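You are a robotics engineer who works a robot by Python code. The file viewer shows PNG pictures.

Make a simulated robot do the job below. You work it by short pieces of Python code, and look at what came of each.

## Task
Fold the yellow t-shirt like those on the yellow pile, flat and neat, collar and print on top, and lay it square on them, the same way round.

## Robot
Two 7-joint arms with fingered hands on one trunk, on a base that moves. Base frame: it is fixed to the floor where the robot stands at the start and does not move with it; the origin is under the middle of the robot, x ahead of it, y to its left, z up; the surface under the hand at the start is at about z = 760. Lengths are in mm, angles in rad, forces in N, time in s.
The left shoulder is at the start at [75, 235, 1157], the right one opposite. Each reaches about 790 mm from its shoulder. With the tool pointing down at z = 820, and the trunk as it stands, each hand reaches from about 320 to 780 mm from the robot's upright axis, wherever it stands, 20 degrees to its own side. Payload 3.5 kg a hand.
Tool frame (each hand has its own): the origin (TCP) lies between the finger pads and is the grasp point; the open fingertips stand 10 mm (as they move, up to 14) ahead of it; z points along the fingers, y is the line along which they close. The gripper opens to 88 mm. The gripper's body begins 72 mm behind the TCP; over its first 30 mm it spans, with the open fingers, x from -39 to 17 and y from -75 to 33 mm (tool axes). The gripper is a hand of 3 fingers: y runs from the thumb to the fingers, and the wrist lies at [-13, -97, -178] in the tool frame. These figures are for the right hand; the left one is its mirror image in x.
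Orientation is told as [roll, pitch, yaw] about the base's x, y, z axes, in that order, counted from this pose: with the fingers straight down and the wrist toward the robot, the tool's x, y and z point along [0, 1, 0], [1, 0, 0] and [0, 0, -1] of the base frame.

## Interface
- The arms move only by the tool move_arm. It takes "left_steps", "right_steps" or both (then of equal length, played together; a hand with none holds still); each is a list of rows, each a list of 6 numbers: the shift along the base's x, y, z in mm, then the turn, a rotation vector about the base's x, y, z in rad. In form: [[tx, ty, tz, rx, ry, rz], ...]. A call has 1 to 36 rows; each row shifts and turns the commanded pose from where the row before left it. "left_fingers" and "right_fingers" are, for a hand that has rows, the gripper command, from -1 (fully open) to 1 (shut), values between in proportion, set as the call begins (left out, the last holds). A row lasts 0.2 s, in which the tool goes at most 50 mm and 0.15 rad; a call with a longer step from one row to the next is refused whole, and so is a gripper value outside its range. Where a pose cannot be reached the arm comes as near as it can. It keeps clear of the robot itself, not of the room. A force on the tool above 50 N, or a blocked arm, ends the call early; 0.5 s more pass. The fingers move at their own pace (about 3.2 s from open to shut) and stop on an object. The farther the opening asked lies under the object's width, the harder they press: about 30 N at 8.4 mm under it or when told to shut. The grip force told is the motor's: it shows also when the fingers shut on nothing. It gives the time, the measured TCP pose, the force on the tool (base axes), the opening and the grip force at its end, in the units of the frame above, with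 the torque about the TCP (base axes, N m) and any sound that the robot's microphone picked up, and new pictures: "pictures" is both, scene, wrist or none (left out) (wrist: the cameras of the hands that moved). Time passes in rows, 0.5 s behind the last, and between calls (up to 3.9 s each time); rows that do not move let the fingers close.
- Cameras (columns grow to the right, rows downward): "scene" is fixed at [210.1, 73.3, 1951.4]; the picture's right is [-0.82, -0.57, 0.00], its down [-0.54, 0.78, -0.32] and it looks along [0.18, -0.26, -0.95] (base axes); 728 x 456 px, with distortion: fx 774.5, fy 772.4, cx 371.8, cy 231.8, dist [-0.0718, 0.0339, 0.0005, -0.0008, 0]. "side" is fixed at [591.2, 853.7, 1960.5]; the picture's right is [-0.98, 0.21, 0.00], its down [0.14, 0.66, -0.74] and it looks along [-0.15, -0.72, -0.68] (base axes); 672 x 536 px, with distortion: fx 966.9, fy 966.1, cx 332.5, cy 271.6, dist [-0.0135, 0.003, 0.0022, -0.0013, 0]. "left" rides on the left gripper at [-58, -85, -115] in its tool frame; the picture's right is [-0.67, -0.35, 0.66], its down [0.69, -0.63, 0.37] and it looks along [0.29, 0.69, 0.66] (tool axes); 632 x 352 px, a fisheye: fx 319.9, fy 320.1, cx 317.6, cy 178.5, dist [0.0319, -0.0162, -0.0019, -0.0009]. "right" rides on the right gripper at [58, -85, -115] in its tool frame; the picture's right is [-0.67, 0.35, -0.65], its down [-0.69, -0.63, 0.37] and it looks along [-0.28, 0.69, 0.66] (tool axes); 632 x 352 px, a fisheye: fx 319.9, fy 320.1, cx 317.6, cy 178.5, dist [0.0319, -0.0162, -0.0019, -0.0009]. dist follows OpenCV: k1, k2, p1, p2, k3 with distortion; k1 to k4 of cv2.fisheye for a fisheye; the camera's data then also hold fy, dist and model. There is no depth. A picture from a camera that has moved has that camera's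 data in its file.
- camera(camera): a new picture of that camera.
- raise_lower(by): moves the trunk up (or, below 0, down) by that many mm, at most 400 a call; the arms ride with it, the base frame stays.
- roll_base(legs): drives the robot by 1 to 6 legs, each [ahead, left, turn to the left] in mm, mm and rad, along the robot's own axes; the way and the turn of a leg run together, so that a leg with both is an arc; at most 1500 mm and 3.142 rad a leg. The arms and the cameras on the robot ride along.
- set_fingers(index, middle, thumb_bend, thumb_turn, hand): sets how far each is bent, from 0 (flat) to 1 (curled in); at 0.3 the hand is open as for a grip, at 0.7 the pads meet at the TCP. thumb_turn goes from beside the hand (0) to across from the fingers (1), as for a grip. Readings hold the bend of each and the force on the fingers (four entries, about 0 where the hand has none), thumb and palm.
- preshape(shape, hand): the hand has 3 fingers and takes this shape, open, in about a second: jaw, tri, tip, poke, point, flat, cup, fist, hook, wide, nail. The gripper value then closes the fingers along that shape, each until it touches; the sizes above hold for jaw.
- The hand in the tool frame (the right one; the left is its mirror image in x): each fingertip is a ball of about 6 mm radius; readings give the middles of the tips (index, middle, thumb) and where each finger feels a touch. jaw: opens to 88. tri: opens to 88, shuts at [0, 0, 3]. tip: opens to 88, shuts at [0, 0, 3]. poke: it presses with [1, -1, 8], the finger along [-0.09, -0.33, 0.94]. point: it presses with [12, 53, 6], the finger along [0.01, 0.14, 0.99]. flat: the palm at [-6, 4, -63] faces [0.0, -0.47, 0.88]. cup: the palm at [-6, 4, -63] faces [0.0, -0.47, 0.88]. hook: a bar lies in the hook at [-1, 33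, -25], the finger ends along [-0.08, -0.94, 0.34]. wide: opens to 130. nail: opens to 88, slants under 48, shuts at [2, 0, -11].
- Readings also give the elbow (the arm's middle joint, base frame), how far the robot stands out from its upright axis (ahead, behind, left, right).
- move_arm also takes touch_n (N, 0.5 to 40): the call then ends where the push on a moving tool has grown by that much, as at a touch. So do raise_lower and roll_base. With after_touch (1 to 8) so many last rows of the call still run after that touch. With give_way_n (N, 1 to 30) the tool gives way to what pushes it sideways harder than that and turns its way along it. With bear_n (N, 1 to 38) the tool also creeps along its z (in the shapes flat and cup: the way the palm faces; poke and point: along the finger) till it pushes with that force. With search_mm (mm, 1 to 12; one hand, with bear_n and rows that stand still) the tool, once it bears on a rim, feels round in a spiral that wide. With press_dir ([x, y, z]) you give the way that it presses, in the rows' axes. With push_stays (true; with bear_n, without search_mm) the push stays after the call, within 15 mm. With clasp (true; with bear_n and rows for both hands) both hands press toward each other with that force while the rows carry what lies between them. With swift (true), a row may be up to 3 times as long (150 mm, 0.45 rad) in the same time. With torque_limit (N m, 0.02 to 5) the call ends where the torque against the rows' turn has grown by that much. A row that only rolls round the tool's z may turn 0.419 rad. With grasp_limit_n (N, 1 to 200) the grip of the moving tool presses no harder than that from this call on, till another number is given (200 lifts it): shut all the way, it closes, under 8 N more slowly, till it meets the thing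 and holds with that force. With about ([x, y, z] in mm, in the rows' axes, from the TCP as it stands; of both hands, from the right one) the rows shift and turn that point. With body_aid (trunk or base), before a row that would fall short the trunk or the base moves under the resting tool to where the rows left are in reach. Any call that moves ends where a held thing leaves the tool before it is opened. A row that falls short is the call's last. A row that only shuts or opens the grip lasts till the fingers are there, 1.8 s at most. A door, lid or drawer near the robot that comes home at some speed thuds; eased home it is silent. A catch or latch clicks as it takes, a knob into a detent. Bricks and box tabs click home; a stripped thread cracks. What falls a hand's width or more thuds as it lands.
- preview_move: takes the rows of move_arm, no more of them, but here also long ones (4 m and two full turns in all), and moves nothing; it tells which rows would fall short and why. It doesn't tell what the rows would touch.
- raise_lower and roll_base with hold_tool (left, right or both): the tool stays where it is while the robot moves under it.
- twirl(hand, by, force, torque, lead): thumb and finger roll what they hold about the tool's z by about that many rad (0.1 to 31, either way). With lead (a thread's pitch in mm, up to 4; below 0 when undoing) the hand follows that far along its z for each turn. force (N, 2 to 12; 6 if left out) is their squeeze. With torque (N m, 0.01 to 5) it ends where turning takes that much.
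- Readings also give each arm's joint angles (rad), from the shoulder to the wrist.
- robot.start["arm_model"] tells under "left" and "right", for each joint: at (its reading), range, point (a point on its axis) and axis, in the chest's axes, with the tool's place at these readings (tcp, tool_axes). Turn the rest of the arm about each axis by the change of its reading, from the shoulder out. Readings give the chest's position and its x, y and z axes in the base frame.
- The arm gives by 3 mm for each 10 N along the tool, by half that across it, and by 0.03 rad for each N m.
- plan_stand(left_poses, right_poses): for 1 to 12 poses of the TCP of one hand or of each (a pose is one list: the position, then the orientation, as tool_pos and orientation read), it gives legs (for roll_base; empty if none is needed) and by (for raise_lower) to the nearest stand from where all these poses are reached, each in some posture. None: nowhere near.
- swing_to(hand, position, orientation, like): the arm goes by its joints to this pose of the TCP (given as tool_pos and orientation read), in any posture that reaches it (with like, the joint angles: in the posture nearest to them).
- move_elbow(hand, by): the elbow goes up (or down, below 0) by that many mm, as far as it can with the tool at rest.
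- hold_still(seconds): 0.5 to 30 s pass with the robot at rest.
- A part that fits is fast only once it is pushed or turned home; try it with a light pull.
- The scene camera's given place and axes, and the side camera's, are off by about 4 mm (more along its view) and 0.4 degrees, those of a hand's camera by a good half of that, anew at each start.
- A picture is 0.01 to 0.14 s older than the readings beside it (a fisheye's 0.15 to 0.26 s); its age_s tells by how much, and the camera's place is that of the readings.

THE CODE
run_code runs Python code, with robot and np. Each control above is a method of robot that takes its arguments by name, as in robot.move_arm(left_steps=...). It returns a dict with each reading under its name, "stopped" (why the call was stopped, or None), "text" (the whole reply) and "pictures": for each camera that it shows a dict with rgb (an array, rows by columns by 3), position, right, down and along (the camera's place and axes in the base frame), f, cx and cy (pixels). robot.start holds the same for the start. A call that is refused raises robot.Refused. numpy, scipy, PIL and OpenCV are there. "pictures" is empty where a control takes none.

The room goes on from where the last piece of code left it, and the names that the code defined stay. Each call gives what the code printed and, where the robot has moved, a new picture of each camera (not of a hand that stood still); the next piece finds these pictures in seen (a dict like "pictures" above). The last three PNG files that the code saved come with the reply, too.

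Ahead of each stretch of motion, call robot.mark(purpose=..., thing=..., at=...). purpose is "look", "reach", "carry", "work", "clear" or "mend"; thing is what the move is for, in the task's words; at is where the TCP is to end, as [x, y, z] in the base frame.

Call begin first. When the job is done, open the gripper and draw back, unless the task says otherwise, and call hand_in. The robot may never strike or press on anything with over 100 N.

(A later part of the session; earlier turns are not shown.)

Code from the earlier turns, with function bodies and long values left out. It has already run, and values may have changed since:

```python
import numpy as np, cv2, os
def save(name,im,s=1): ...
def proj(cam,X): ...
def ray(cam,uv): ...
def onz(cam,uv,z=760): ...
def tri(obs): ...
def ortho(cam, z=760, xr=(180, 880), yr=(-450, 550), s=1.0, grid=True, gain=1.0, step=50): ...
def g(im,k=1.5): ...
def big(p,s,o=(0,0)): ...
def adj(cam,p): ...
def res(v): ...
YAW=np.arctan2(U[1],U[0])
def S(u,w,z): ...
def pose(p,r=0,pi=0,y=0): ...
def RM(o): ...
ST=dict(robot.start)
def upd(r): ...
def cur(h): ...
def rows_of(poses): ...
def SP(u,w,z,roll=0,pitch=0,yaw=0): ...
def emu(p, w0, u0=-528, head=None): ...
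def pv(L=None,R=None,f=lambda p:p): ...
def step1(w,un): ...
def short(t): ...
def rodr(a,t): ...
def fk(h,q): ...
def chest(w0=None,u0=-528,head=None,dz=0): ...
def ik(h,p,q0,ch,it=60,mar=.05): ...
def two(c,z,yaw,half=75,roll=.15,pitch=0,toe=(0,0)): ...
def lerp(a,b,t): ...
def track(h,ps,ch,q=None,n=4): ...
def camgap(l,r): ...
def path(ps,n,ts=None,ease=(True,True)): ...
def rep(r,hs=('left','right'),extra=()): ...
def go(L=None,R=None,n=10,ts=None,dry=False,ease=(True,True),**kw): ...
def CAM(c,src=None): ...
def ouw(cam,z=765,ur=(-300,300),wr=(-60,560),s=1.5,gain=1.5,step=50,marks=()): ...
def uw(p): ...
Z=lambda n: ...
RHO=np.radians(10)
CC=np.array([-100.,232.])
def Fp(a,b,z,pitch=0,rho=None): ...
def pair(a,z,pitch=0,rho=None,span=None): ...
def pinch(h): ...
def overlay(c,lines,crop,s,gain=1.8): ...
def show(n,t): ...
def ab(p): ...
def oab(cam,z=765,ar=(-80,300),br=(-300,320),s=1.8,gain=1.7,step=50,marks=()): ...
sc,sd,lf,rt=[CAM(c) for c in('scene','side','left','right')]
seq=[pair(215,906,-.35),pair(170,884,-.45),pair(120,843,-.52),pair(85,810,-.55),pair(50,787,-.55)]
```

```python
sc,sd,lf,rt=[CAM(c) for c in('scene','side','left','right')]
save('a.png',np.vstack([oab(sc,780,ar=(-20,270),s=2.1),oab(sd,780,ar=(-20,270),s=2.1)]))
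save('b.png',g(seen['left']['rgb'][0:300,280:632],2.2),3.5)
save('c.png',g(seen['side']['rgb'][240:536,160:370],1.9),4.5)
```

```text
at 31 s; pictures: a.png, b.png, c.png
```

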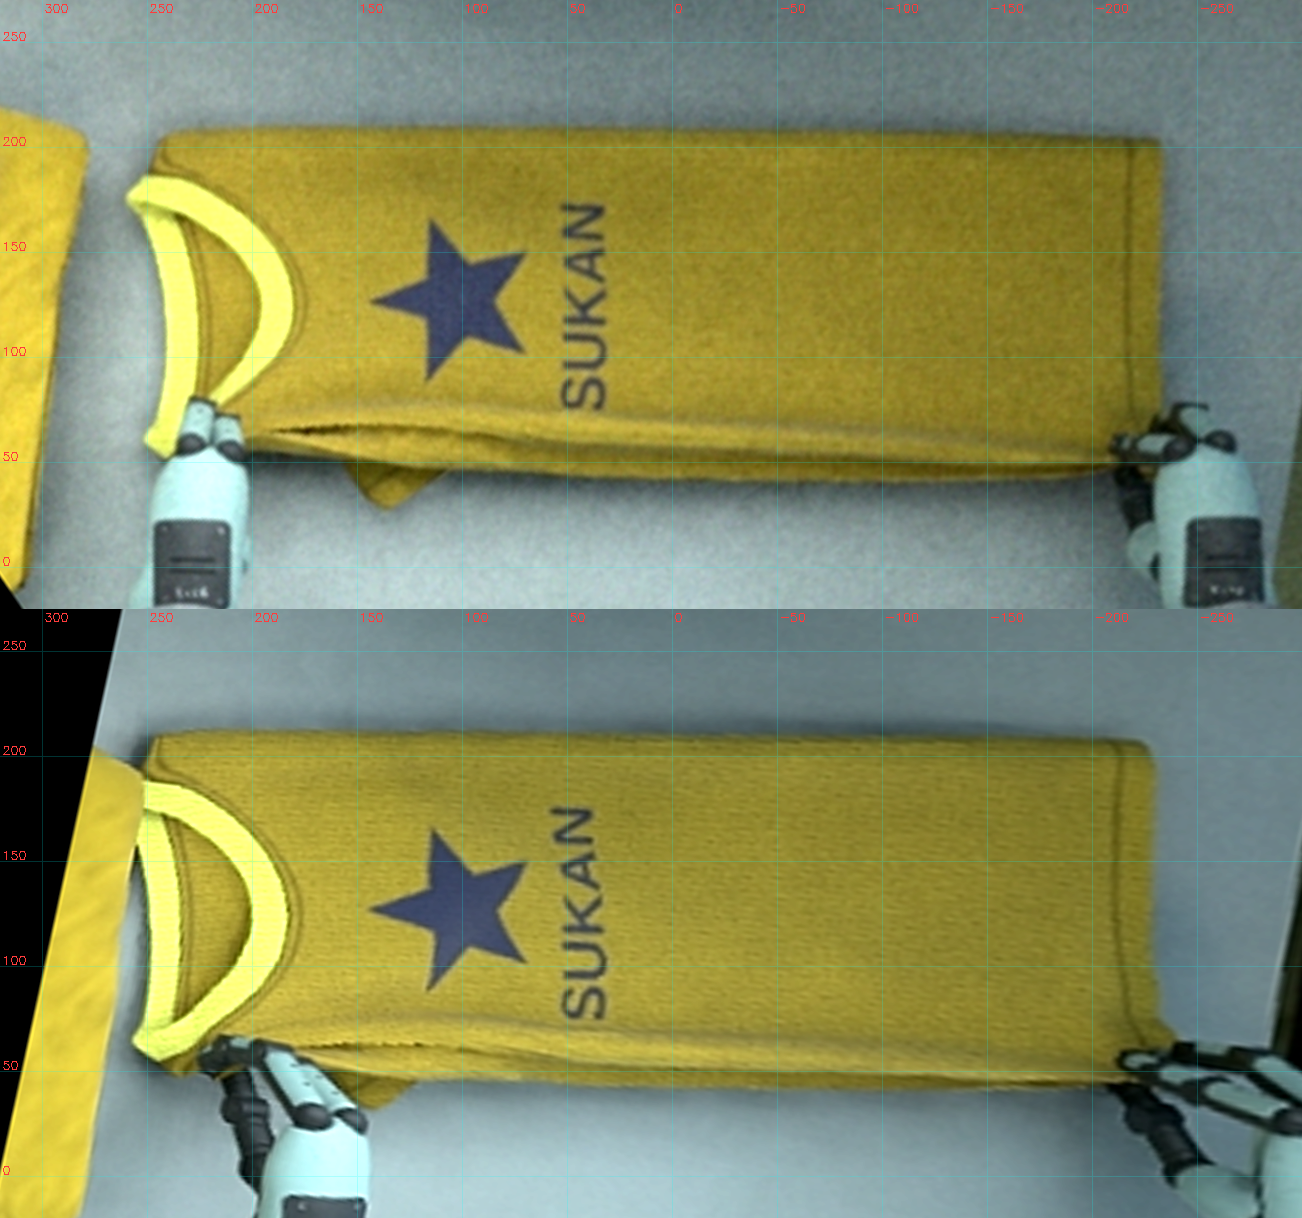

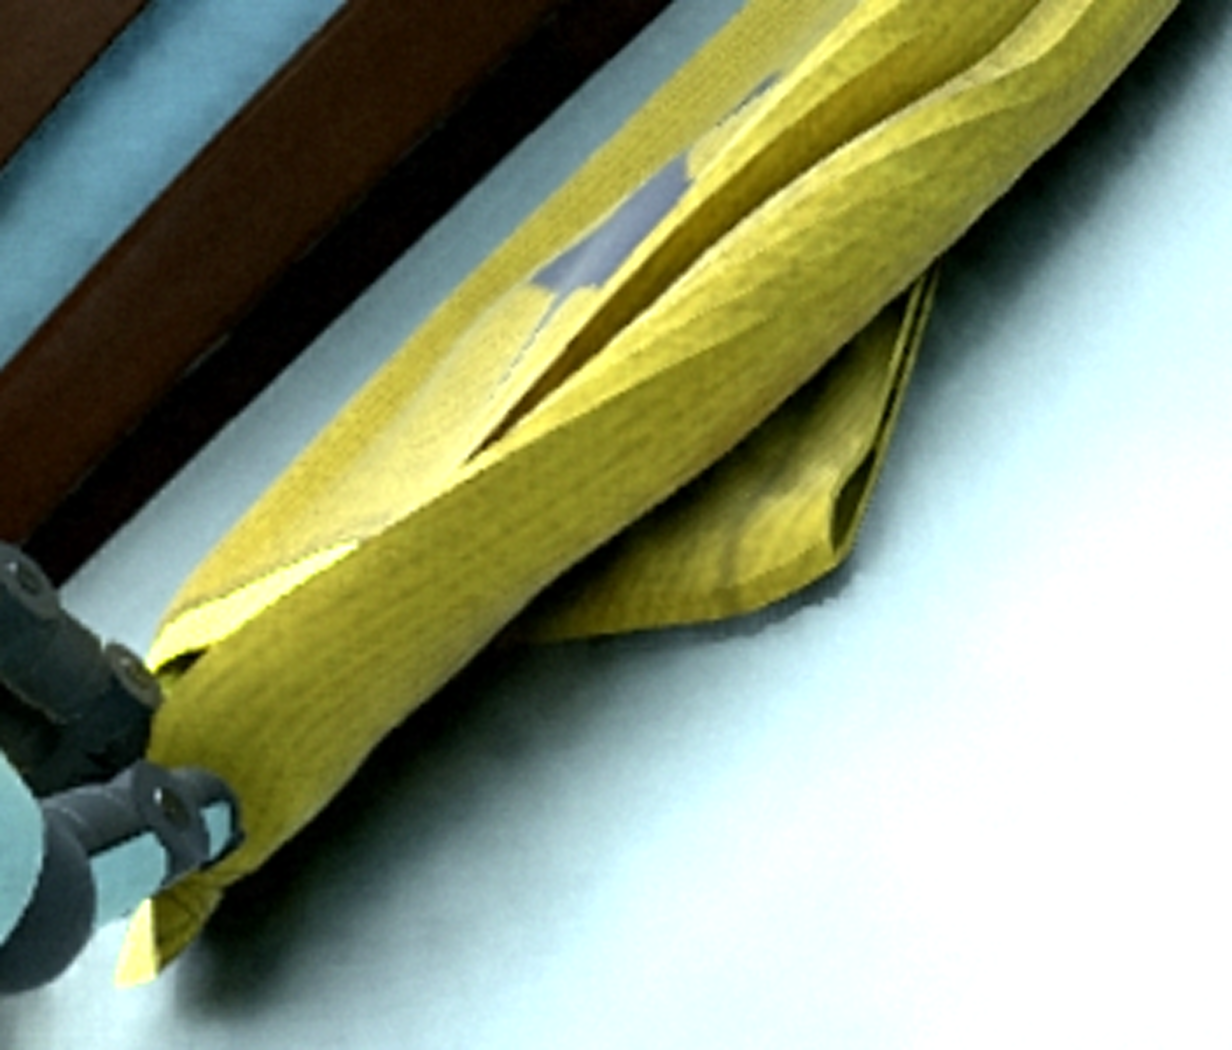

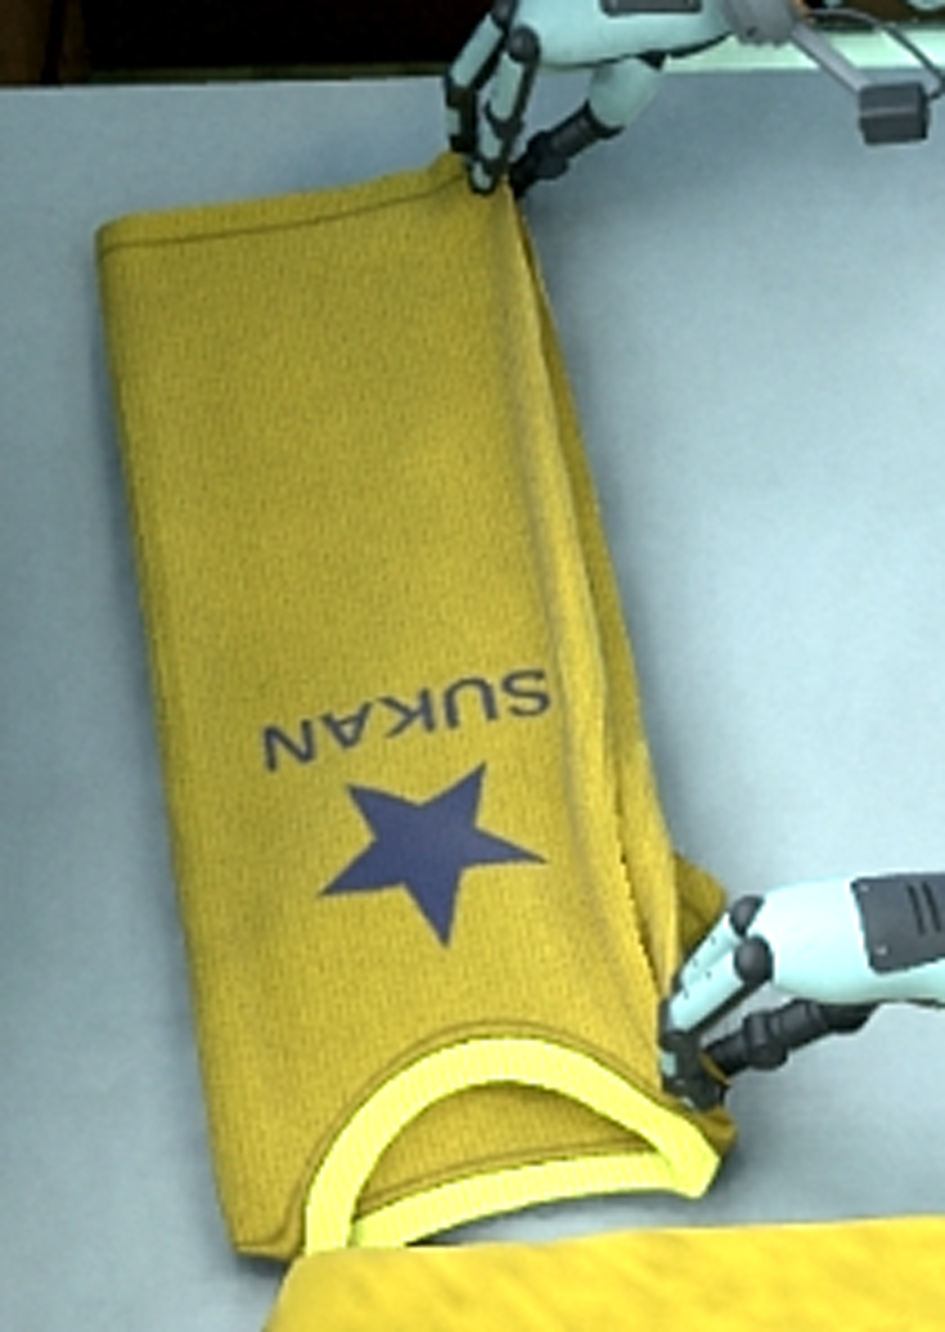

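```python
seq=[pair(38,795,-.57),pair(26,784,-.6)]
go([s[0] for s in seq],[s[1] for s in seq],n=6,dry=True)
r=go([s[0] for s in seq],[s[1] for s in seq],n=6)
def fresh(cs=('scene','side')):
    return {c:robot.camera(camera=c)['pictures'][c] for c in cs}
F=fresh()
save('a.png',np.vstack([oab(CAM('scene',F),780,ar=(-30,250),s=2.1),oab(CAM('side',F),780,ar=(-30,250),s=2.1)]))
```

```text
{'left_steps': (np.float64(6.7), np.float64(0.011)), 'right_steps': (np.float64(6.6), np.float64(0.011))}
every row is in reach
left fingertips at the last pose, as now bent (base frame): [[434.0, 39.0, 786.0], [428.0, 50.0, 785.0], [421.0, 38.0, 783.0]]
right fingertips at the last pose, as now bent (base frame): [[430.0, -389.0, 782.0], [431.0, -404.0, 781.0], [419.0, -394.0, 774.0]]
t 32.6 stopped None
left uw [-112.7  452.9] ('tool_pos', [422.4, 44.1, 784.3]) ('orientation', [0.007, -0.599, 0.007]) ('wrist_force', [0.0, -1.3, -0.5]) ('width', 2.9) ('grasp_force', 29.7) ('fingertips', [[-4.5, 9.3, 4.5], [6.0, 4.5, 2.1], [-5.4, -1.8, -0.1]])
right uw [-36.6  20.4] ('tool_pos', [426.8, -395.0, 783.7]) ('orientation', [0.002, -0.599, 0.007]) ('wrist_force', [2.2, 0.4, 0.9]) ('width', 0.0) ('grasp_force', 29.7) ('fingertips', [[6.2, 2.3, 3.1], [-8.8, 1.9, 4.4], [1.3, -12.2, 3.0]])
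left joints allow a turn about the tool's z of: [2.967, -1.047]
right joints allow a turn about the tool's z of: [1.571, -4.189]
at 33 s; pictures: scene, right, left, side, a.png
```

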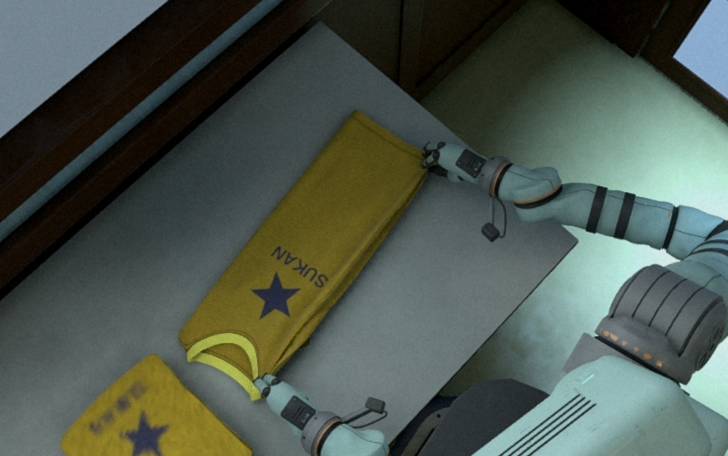

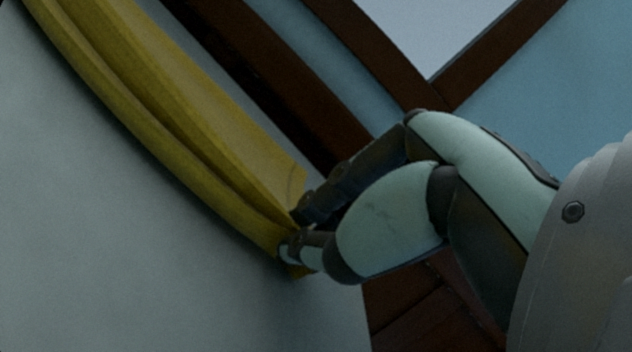

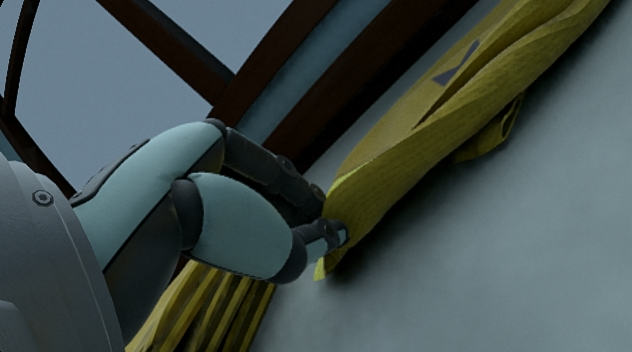

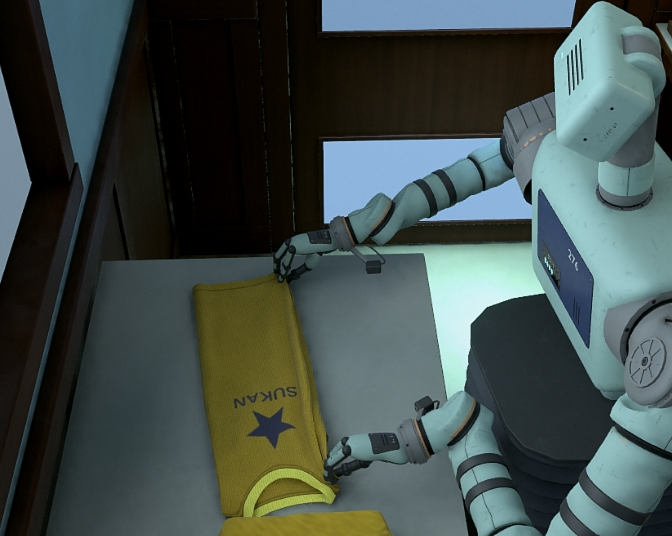

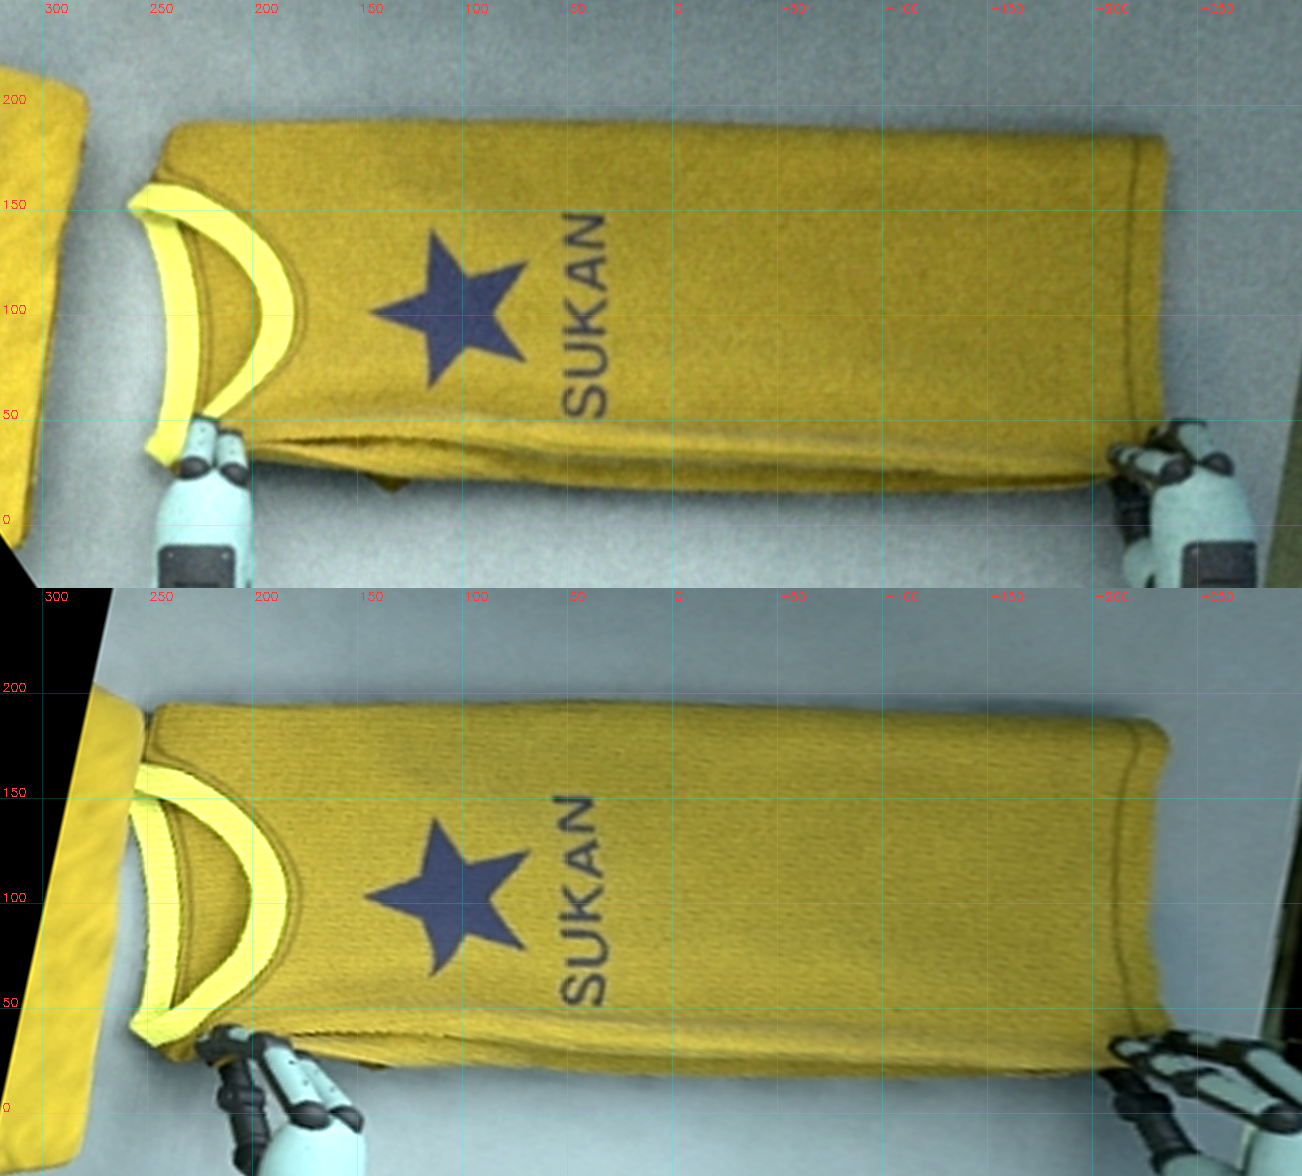

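```python
tg=pair(-4,830,-.55)
robot.mark(purpose='clear',thing='yellow t-shirt, near crease',at=tg[0][:3].tolist())
Ls=Z(6)+rows_of(path([cur('left'),tg[0]],6));Rs=Z(6)+rows_of(path([cur('right'),tg[1]],6))
print(short(robot.preview_move(left_steps=Ls,right_steps=Rs)['text']))
r=robot.move_arm(left_steps=Ls,right_steps=Rs,left_fingers=.35,right_fingers=.35);rep(r)
F=fresh()
save('a.png',np.vstack([oab(CAM('scene',F),775,ar=(-30,250),s=2.1),oab(CAM('side',F),775,ar=(-30,250),s=2.1)]))
```

```text
every row is in reach
t 36.1 stopped None
left uw [-142.1  448.2] ('tool_pos', [392.6, 44.3, 830.1]) ('orientation', [-0.003, -0.55, 0.016]) ('wrist_force', [-0.9, -0.2, -1.4]) ('width', 27.7) ('grasp_force', 0.1)
right uw [-65.   14.1] ('tool_pos', [397.8, -396.6, 829.8]) ('orientation', [0.007, -0.555, 0.012]) ('wrist_force', [2.4, -0.6, -0.3]) ('width', 30.8) ('grasp_force', 0.1)
left joints allow a turn about the tool's z of: [2.793, -1.047]
right joints allow a turn about the tool's z of: [1.745, -4.189]
at 36 s; pictures: scene, right, left, side, a.png
```

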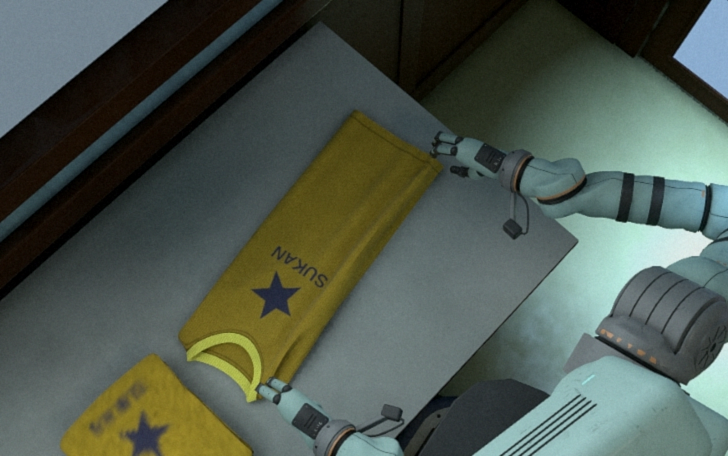

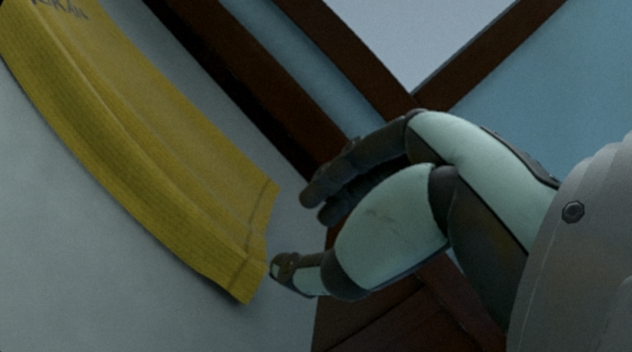

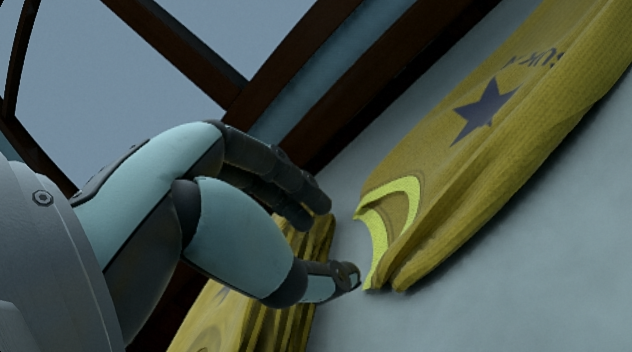

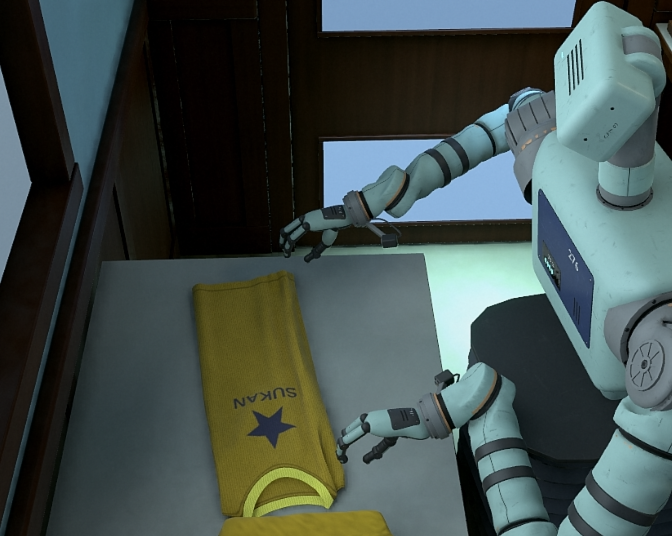

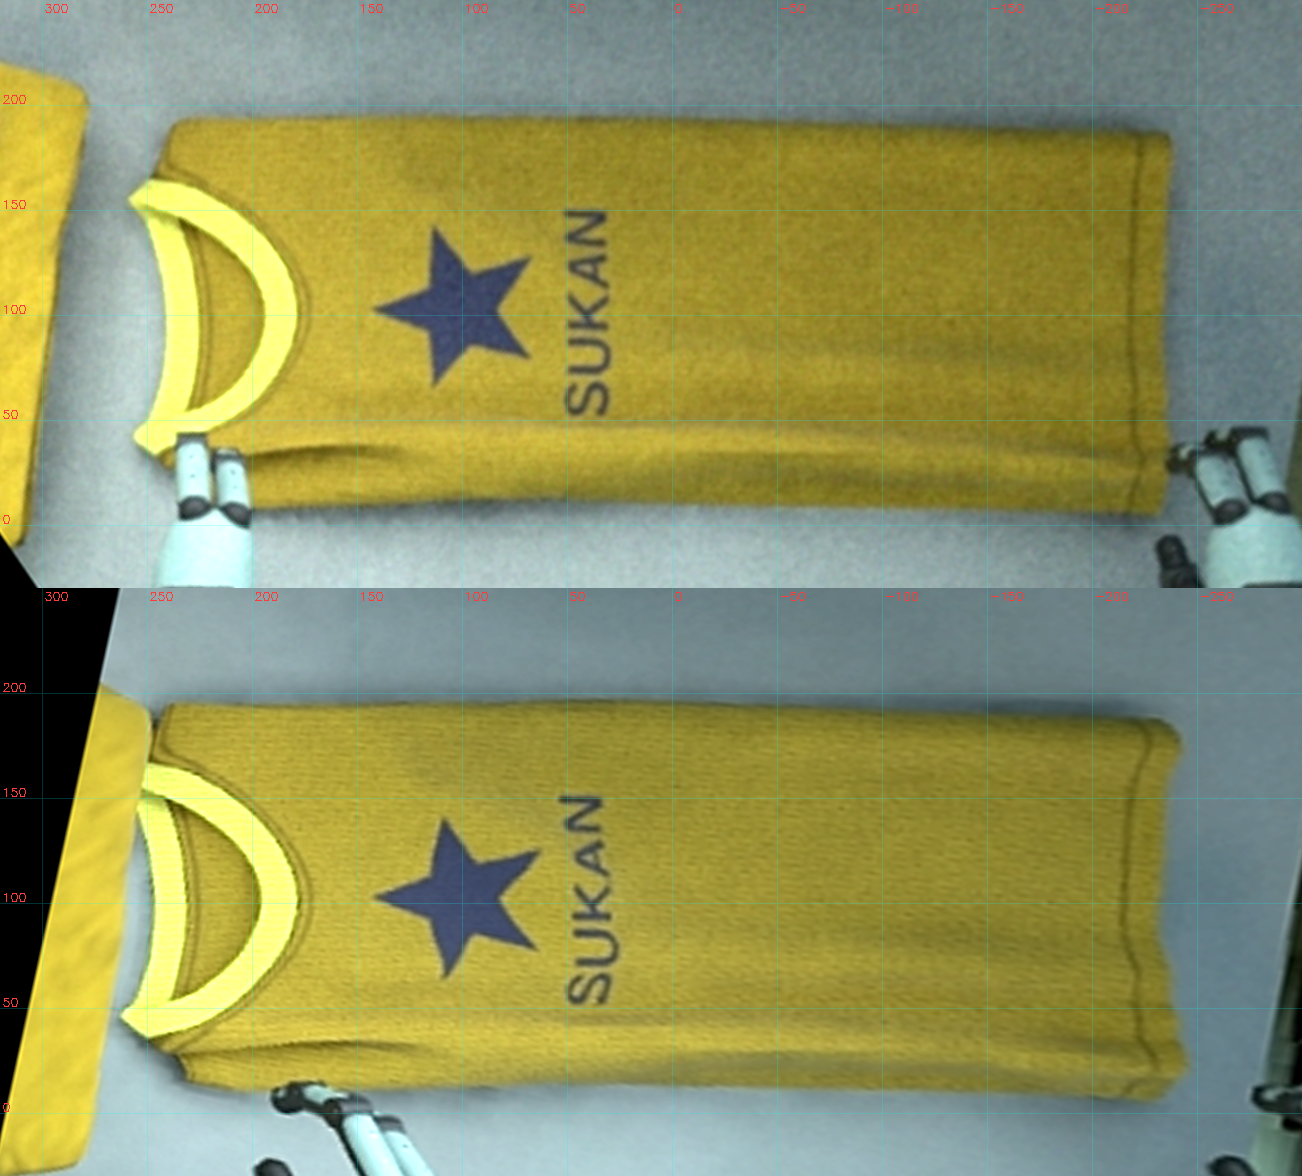

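```python
P5=dict(seen)
save('a.png',g(seen['left']['rgb'][0:320,300:632],2.0),3.5)
save('b.png',g(seen['right']['rgb'][0:330,0:340],2.2),3.5)
save('c.png',g(seen['side']['rgb'][250:536,170:370],1.9),4.5)
for k in('left_joint angles','right_joint angles','left_elbow','right_elbow','chest position','chest axes','robot x, y, heading','stands out','trunk travel left (down, up)'): print(k,ST[k])
```

```text
left_joint angles [0.592, 0.49, -1.278, 2.199, 0.051, -2.061, 2.08]
right_joint angles [-0.429, 1.002, 0.016, 2.169, -0.052, -0.443, 1.244]
left_elbow [205.0, 341.0, 896.0]
right_elbow [-46.0, -491.0, 1003.0]
chest position [14.3, -1.2, 1146.2]
chest axes [[0.9897, 0.0002, -0.143], [0.0, 1.0, 0.0011], [0.143, -0.0011, 0.9897]]
robot x, y, heading [-5.7, -0.4, -0.002]
stands out [430.0, 230.0, 400.0, 570.0]
trunk travel left (down, up) [-223.0, 231.0]
at 36 s; pictures: a.png, b.png, c.png
```

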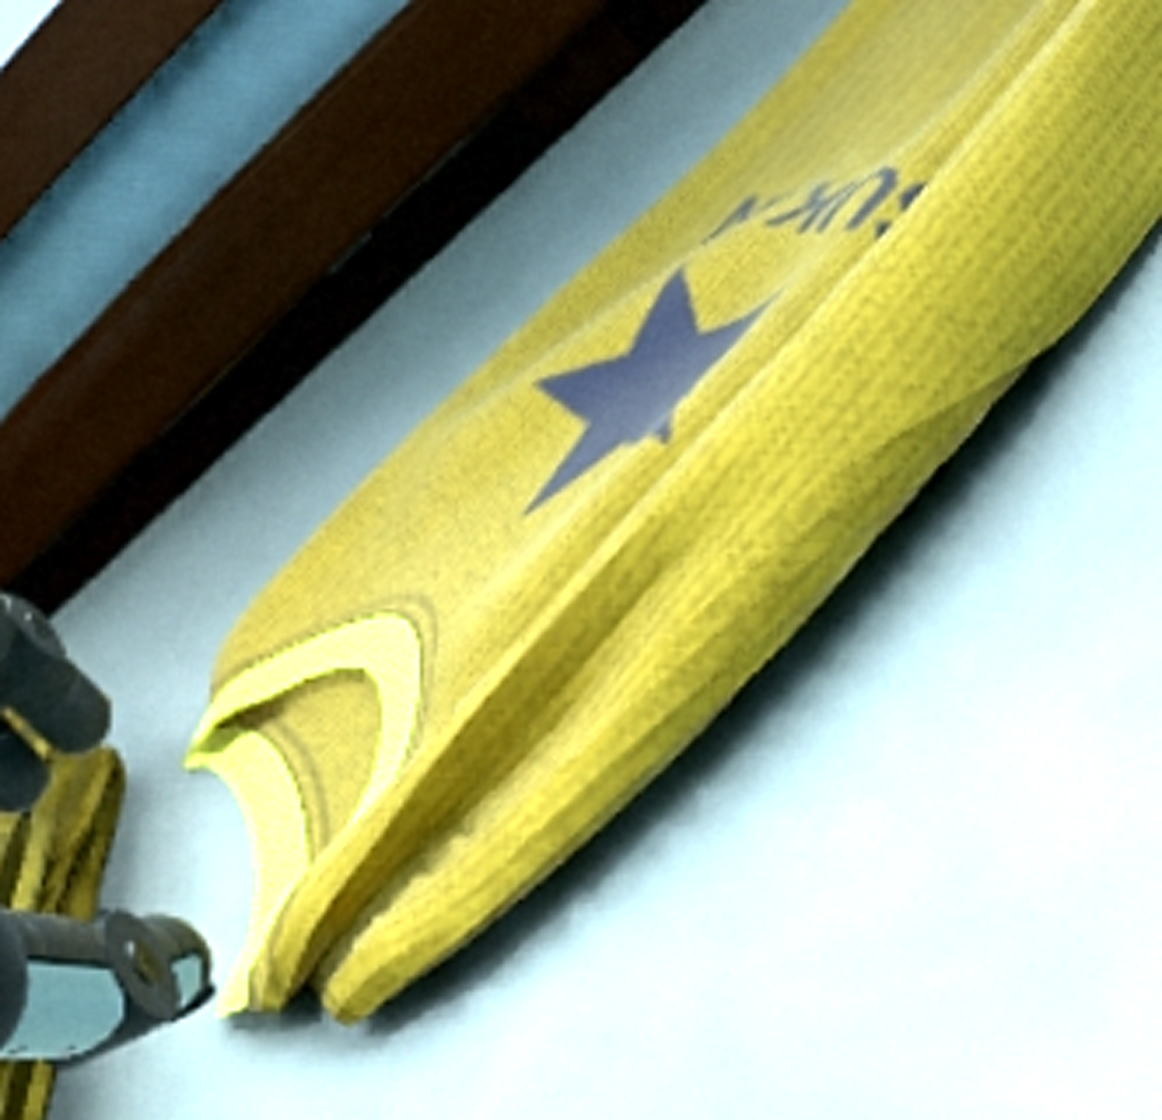

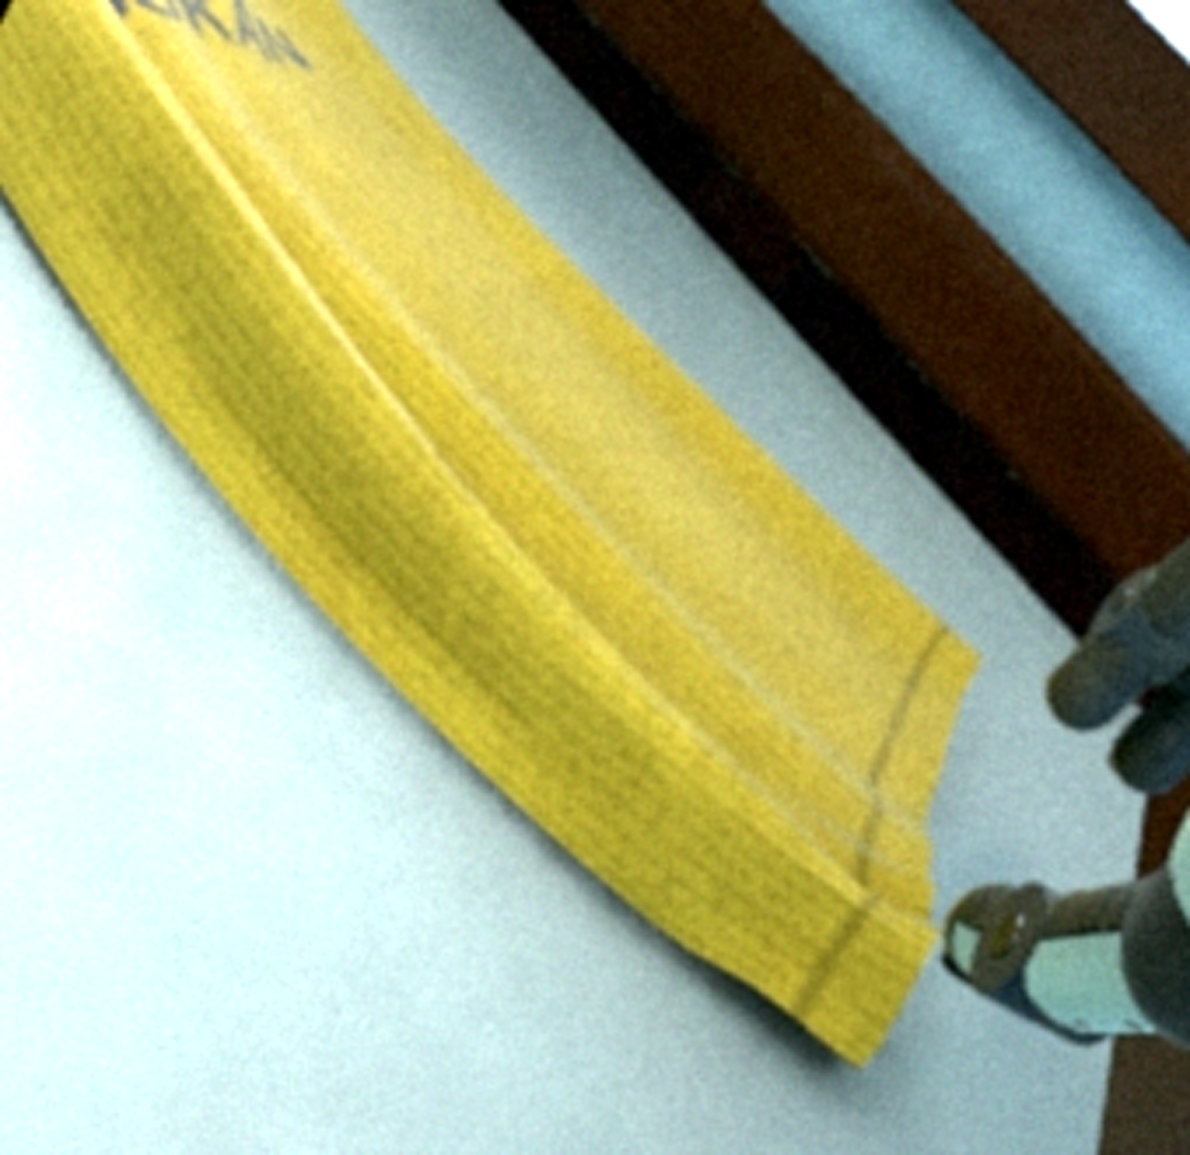

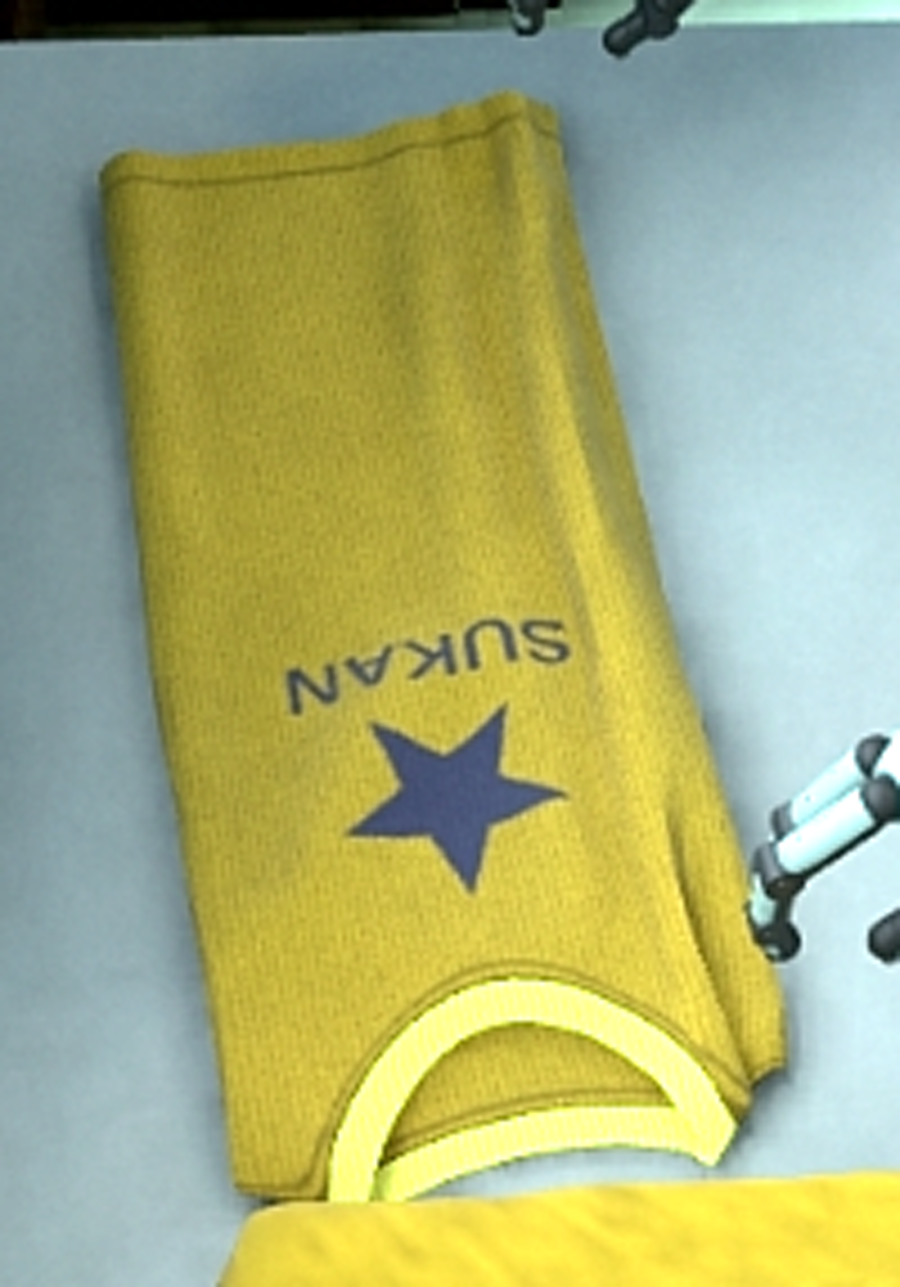

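```python
CM=CC+102.5*np.array([np.cos(RHO),np.sin(RHO)])+2*np.array([-np.sin(RHO),np.cos(RHO)]);print(CM)
YG=-np.pi/2+RHO
def pvs(Ls,Rs):
    Lp=[cur('left')]+Ls;Rp=[cur('right')]+Rs
    try: t=robot.preview_move(left_steps=rows_of(Lp),right_steps=rows_of(Rp))['text']
    except robot.Refused as e: return 'REF '+str(e)
    return ' | '.join(l.replace(' (1 is at the shoulder)','').replace(' hand would fall short','')[:95] for l in t.split('\n') if 'fingertips' not in l)
toe=(.12,.22);roll=.08
print(camgap(*two((0,0),800,0,toe=toe,roll=roll)))
for ub in(-550,-575):
 for hd in(-28,-35,-42):
  for wb in(400,440,480):
    fB=lambda p:emu(p,wb,ub,YAW+np.radians(hd))
    sq=[(cur('left'),cur('right'))]+[two(CM,z,YG,toe=toe,roll=roll) for z in(850,772,1075)]
    print(ub,hd,wb,pvs([fB(s[0]) for s in sq],[fB(s[1]) for s in sq]))
print('door',onz(sd,(420,245),0).round(),onz(sd,(300,248),0).round(),onz(sc,(715,100),0).round())
```

```text
[  0.59549833 251.76855372]
83.06577834306982
-550 -28 400 right: row 4 (row 4: the arm would meet the robot's body; short by 174.0 mm and 0.0 rad; anothe
-550 -28 440 every row is in reach
-550 -28 480 every row is in reach
-550 -35 400 every row is in reach
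-550 -35 440 every row is in reach
-550 -35 480 every row is in reach
-550 -42 400 left: row 2 (row 2: the arm would meet the robot's body; short by 243.0 mm and 1.518 rad; anoth | right: row 2, 3, 4 (row 2: the arm would meet the robot's body; short by 3.0 mm and 0.017 rad; 
-550 -42 440 every row is in reach
-550 -42 480 every row is in reach
-575 -28 400 every row is in reach
-575 -28 440 every row is in reach
-575 -28 480 left: row 3 (row 3: the arm is stretched; short by 39.0 mm and 0.0 rad; another posture of the 
-575 -35 400 right: row 3 (row 3: the arm would meet the robot's body; short by 10.0 mm and 0.0 rad; another
-575 -35 440 every row is in reach
-575 -35 480 every row is in reach
-575 -42 400 right: row 2, 3, 4 (row 2: the arm would meet the robot's body; short by 21.0 mm and 0.14 rad; 
-575 -42 440 right: row 2, 3, 4 (row 2: the arm would meet the robot's body; short by 6.0 mm and 0.035 rad; 
-575 -42 480 right: row 3 (row 3: the arm would meet the robot's body; short by 15.0 mm and 0.0 rad; another
door [[ -119. -1280.     0.]] [[  245. -1340.     0.]] [[    9. -1344.     0.]]
at 36 s; pictures: scene, side
```

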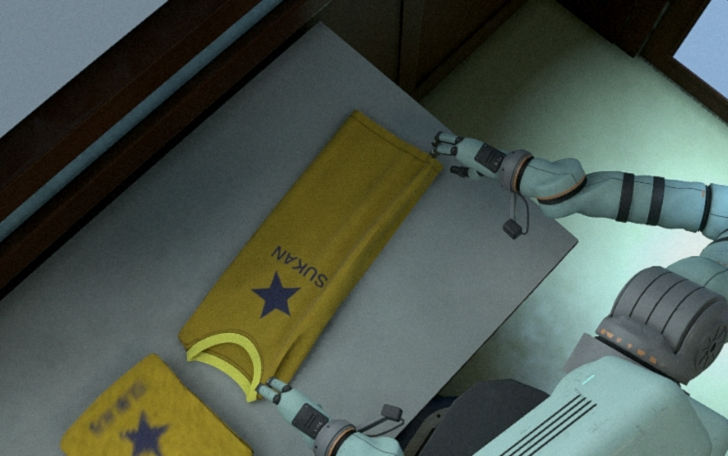

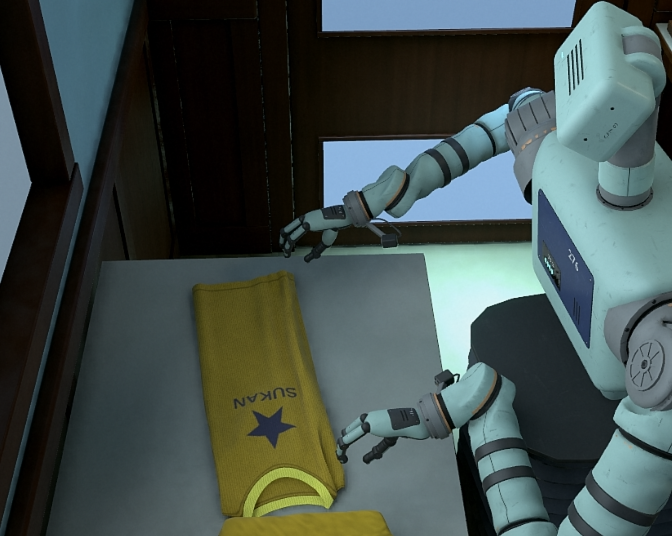

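```python
ub,wb,hd=-555,460,-31
fB=lambda p:emu(p,wb,ub,YAW+np.radians(hd))
for uc,wc,hc in((-555,460,5),(-555,460,12),(-555,460,18),(-555,500,5),(-555,500,12),(-575,500,8),(-575,540,4),(-575,580,0),(-590,580,0)):
    fC=lambda p:emu(p,wc,uc,YAW+np.radians(hc))
    s1=[(cur('left'),cur('right'))]+[two(CM,z,YG,toe=toe,roll=roll) for z in(850,772,1020)]
    s2=[two((-180,630),1095,0,toe=toe,roll=roll),two((-170,630),1060,0,toe=toe,roll=roll),two((-65,630),950,0,pitch=.25,toe=toe,roll=roll),two((40,630),855,0,pitch=.6,toe=toe,roll=roll),two((80,630),910,0,pitch=.6,toe=toe,roll=roll)]
    print(uc,wc,hc,pvs([fB(s[0]) for s in s1]+[fC(s[0]) for s in s2],[fB(s[1]) for s in s1]+[fC(s[1]) for s in s2]))
```

```text
-555 460 5 left: row 9 (row 9: the arm is stretched; short by 19.0 mm and 0.0 rad; the last pose is in rea | right: row 8, 9 (row 8: the arm is stretched; short by 6.0 mm and 0.017 rad; the last pose is i
-555 460 12 left: row 8, 9 (row 8: the arm is stretched; short by 6.0 mm and 0.017 rad; the last pose is in | right: row 9 (row 9: the arm is stretched; short by 10.0 mm and 0.0 rad; the last pose is in re
-555 460 18 left: row 8, 9 (row 8: the arm is stretched; short by 24.0 mm and 0.052 rad; the last pose is i
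-555 500 5 left: row 9 (row 9: the arm is stretched; short by 16.0 mm and 0.0 rad; the last pose is in rea | right: row 9 (row 9: the arm is stretched; short by 40.0 mm and 0.0 rad; the last pose is in re
-555 500 12 left: row 8, 9 (row 8: the arm is stretched; short by 5.0 mm and 0.017 rad; the last pose is in
-575 500 8 left: row 8, 9 (row 8: the arm is stretched; short by 6.0 mm and 0.017 rad; the last pose is in | right: row 9 (row 9: the arm is stretched; short by 54.0 mm and 0.0 rad; the last pose is in re
-575 540 4 left: row 9 (row 9: the arm is stretched; short by 51.0 mm and 0.0 rad; the last pose is in rea | right: row 9 (row 9: the arm is stretched; short by 58.0 mm and 0.0 rad; the last pose is in re
-575 580 0 left: row 9 (row 9: the arm is stretched; short by 23.0 mm and 0.0 rad; the last pose is in rea | right: row 9 (row 9: the arm is stretched; short by 64.0 mm and 0.0 rad; the last pose is in re
-590 580 0 left: row 9 (row 9: the arm is stretched; short by 53.0 mm and 0.0 rad; the last pose is in rea | right: row 8, 9 (row 8: the arm is stretched; short by 13.0 mm and 0.035 rad; the last pose is
at 36 s; pictures: scene, side
```

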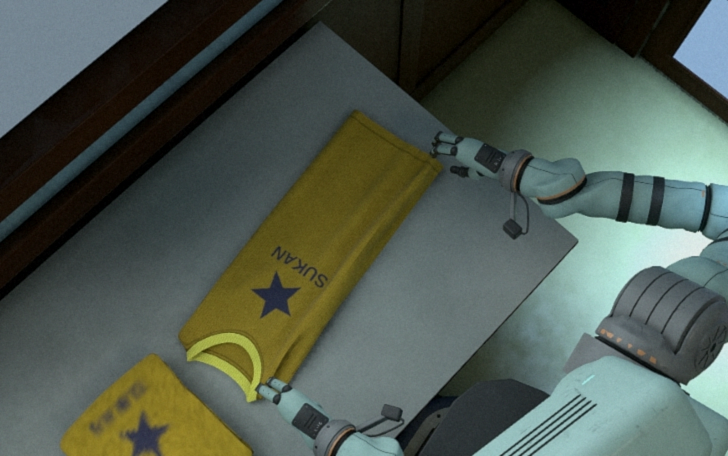

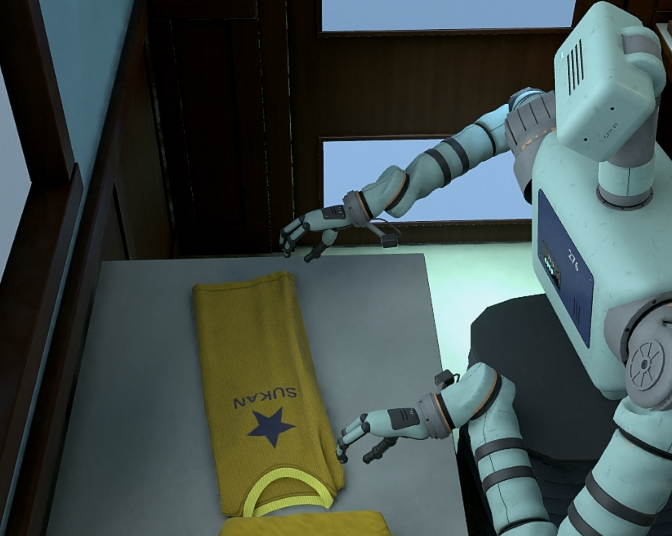

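```python
def two2(c,z,yaw_line,yaw_hand,half,**k):
    a=two(c,z,yaw_line,half=half,**k);b=two(c,z,yaw_hand,half=half,**k)
    return [np.r_[x[:3],y[3:]] for x,y in zip(a,b)]
pre=two2(CM+[-10,15],910,YG+.3,np.radians(-50),95,toe=toe,roll=roll)
midL=lerp(cur('left'),pre[0],.4)+[0,0,30,0,0,0];midR=lerp(cur('right'),pre[1],.4)+[0,0,30,0,0,0]
go([midL,pre[0]],[midR,pre[1]],n=12,dry=True)
print(pvs([pre[0]]+[emu(pre[0],339+121*t,-528-27*t,np.radians(-40.3*t)) for t in(.33,.66,1)]+[fB(two(CM,z,YG,toe=toe,roll=roll)[0]) for z in(820,772,1020)],
          [pre[1]]+[emu(pre[1],339+121*t,-528-27*t,np.radians(-40.3*t)) for t in(.33,.66,1)]+[fB(two(CM,z,YG,toe=toe,roll=roll)[1]) for z in(820,772,1020)]))
```

```text
{'left_steps': (np.float64(29.3), np.float64(0.137)), 'right_steps': (np.float64(25.3), np.float64(0.104))}
right hand would fall short: row 6, 7, 8, 9 (row 6: joint 4 at its end (1 is at the shoulder); short by 23.0 mm and 0.105 rad; another posture of the arm reaches the last pose; with body_aid the robot looks for a place from which the rows are in reach)
left fingertips at the last pose, as now bent (base frame): [[588.0, -148.0, 906.0], [601.0, -143.0, 906.0], [576.0, -108.0, 906.0]]
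right fingertips at the last pose, as now bent (base frame): [[421.0, -196.0, 907.0], [410.0, -206.0, 906.0], [389.0, -170.0, 908.0]]
right: row 1, 2 (row 1: the arm would meet the robot's body; short by 8.0 mm and 0.035 rad; ano
at 36 s; pictures: scene, side
```

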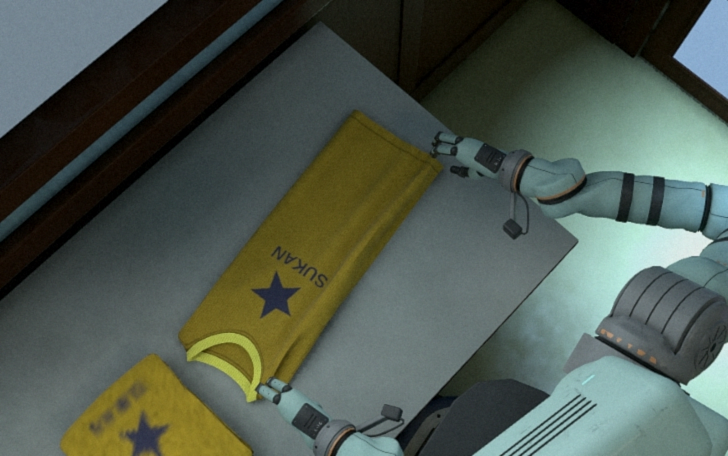

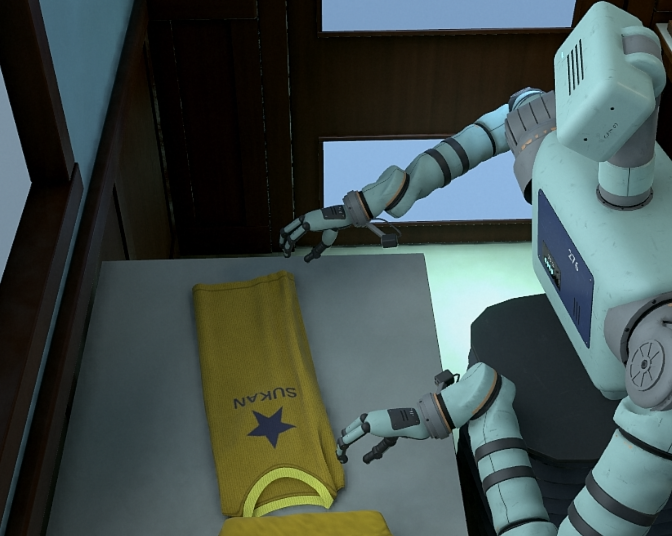

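```python
preL=SP(55,320,890,-.05,0,np.radians(-58))
for pr in((-50,200,865,-25),(-55,215,850,-30),(-40,190,870,-35),(-30,170,870,-25)):
    preR=SP(pr[0],pr[1],pr[2],.03,0,np.radians(pr[3]))
    midL=lerp(cur('left'),preL,.45)+[0,0,15,0,0,0];midR=lerp(cur('right'),preR,.45)+[10,0,5,0,0,0]
    Lr=rows_of(path([cur('left'),midL,preL],12));Rr=rows_of(path([cur('right'),midR,preR],12))
    print(pr,camgap(preL,preR).round(),short(robot.preview_move(left_steps=Lr,right_steps=Rr)['text']))
    print('   ',pvs([preL]+[emu(preL,339+121*t,-528-27*t,np.radians(-40.3*t)) for t in(.33,.66,1)]+[fB(two(CM,z,YG,toe=toe,roll=roll)[0]) for z in(820,772,1020)],
          [preR]+[emu(preR,339+121*t,-528-27*t,np.radians(-40.3*t)) for t in(.33,.66,1)]+[fB(two(CM,z,YG,toe=toe,roll=roll)[1]) for z in(820,772,1020)]))
```

```text
(-50, 200, 865, -25) 109.0 every row is in reach
    every row is in reach
(-55, 215, 850, -30) 99.0 every row is in reach
    every row is in reach
(-40, 190, 870, -35) 95.0 every row is in reach
    every row is in reach
(-30, 170, 870, -25) 122.0 every row is in reach
    every row is in reach
at 36 s; pictures: scene, side
```

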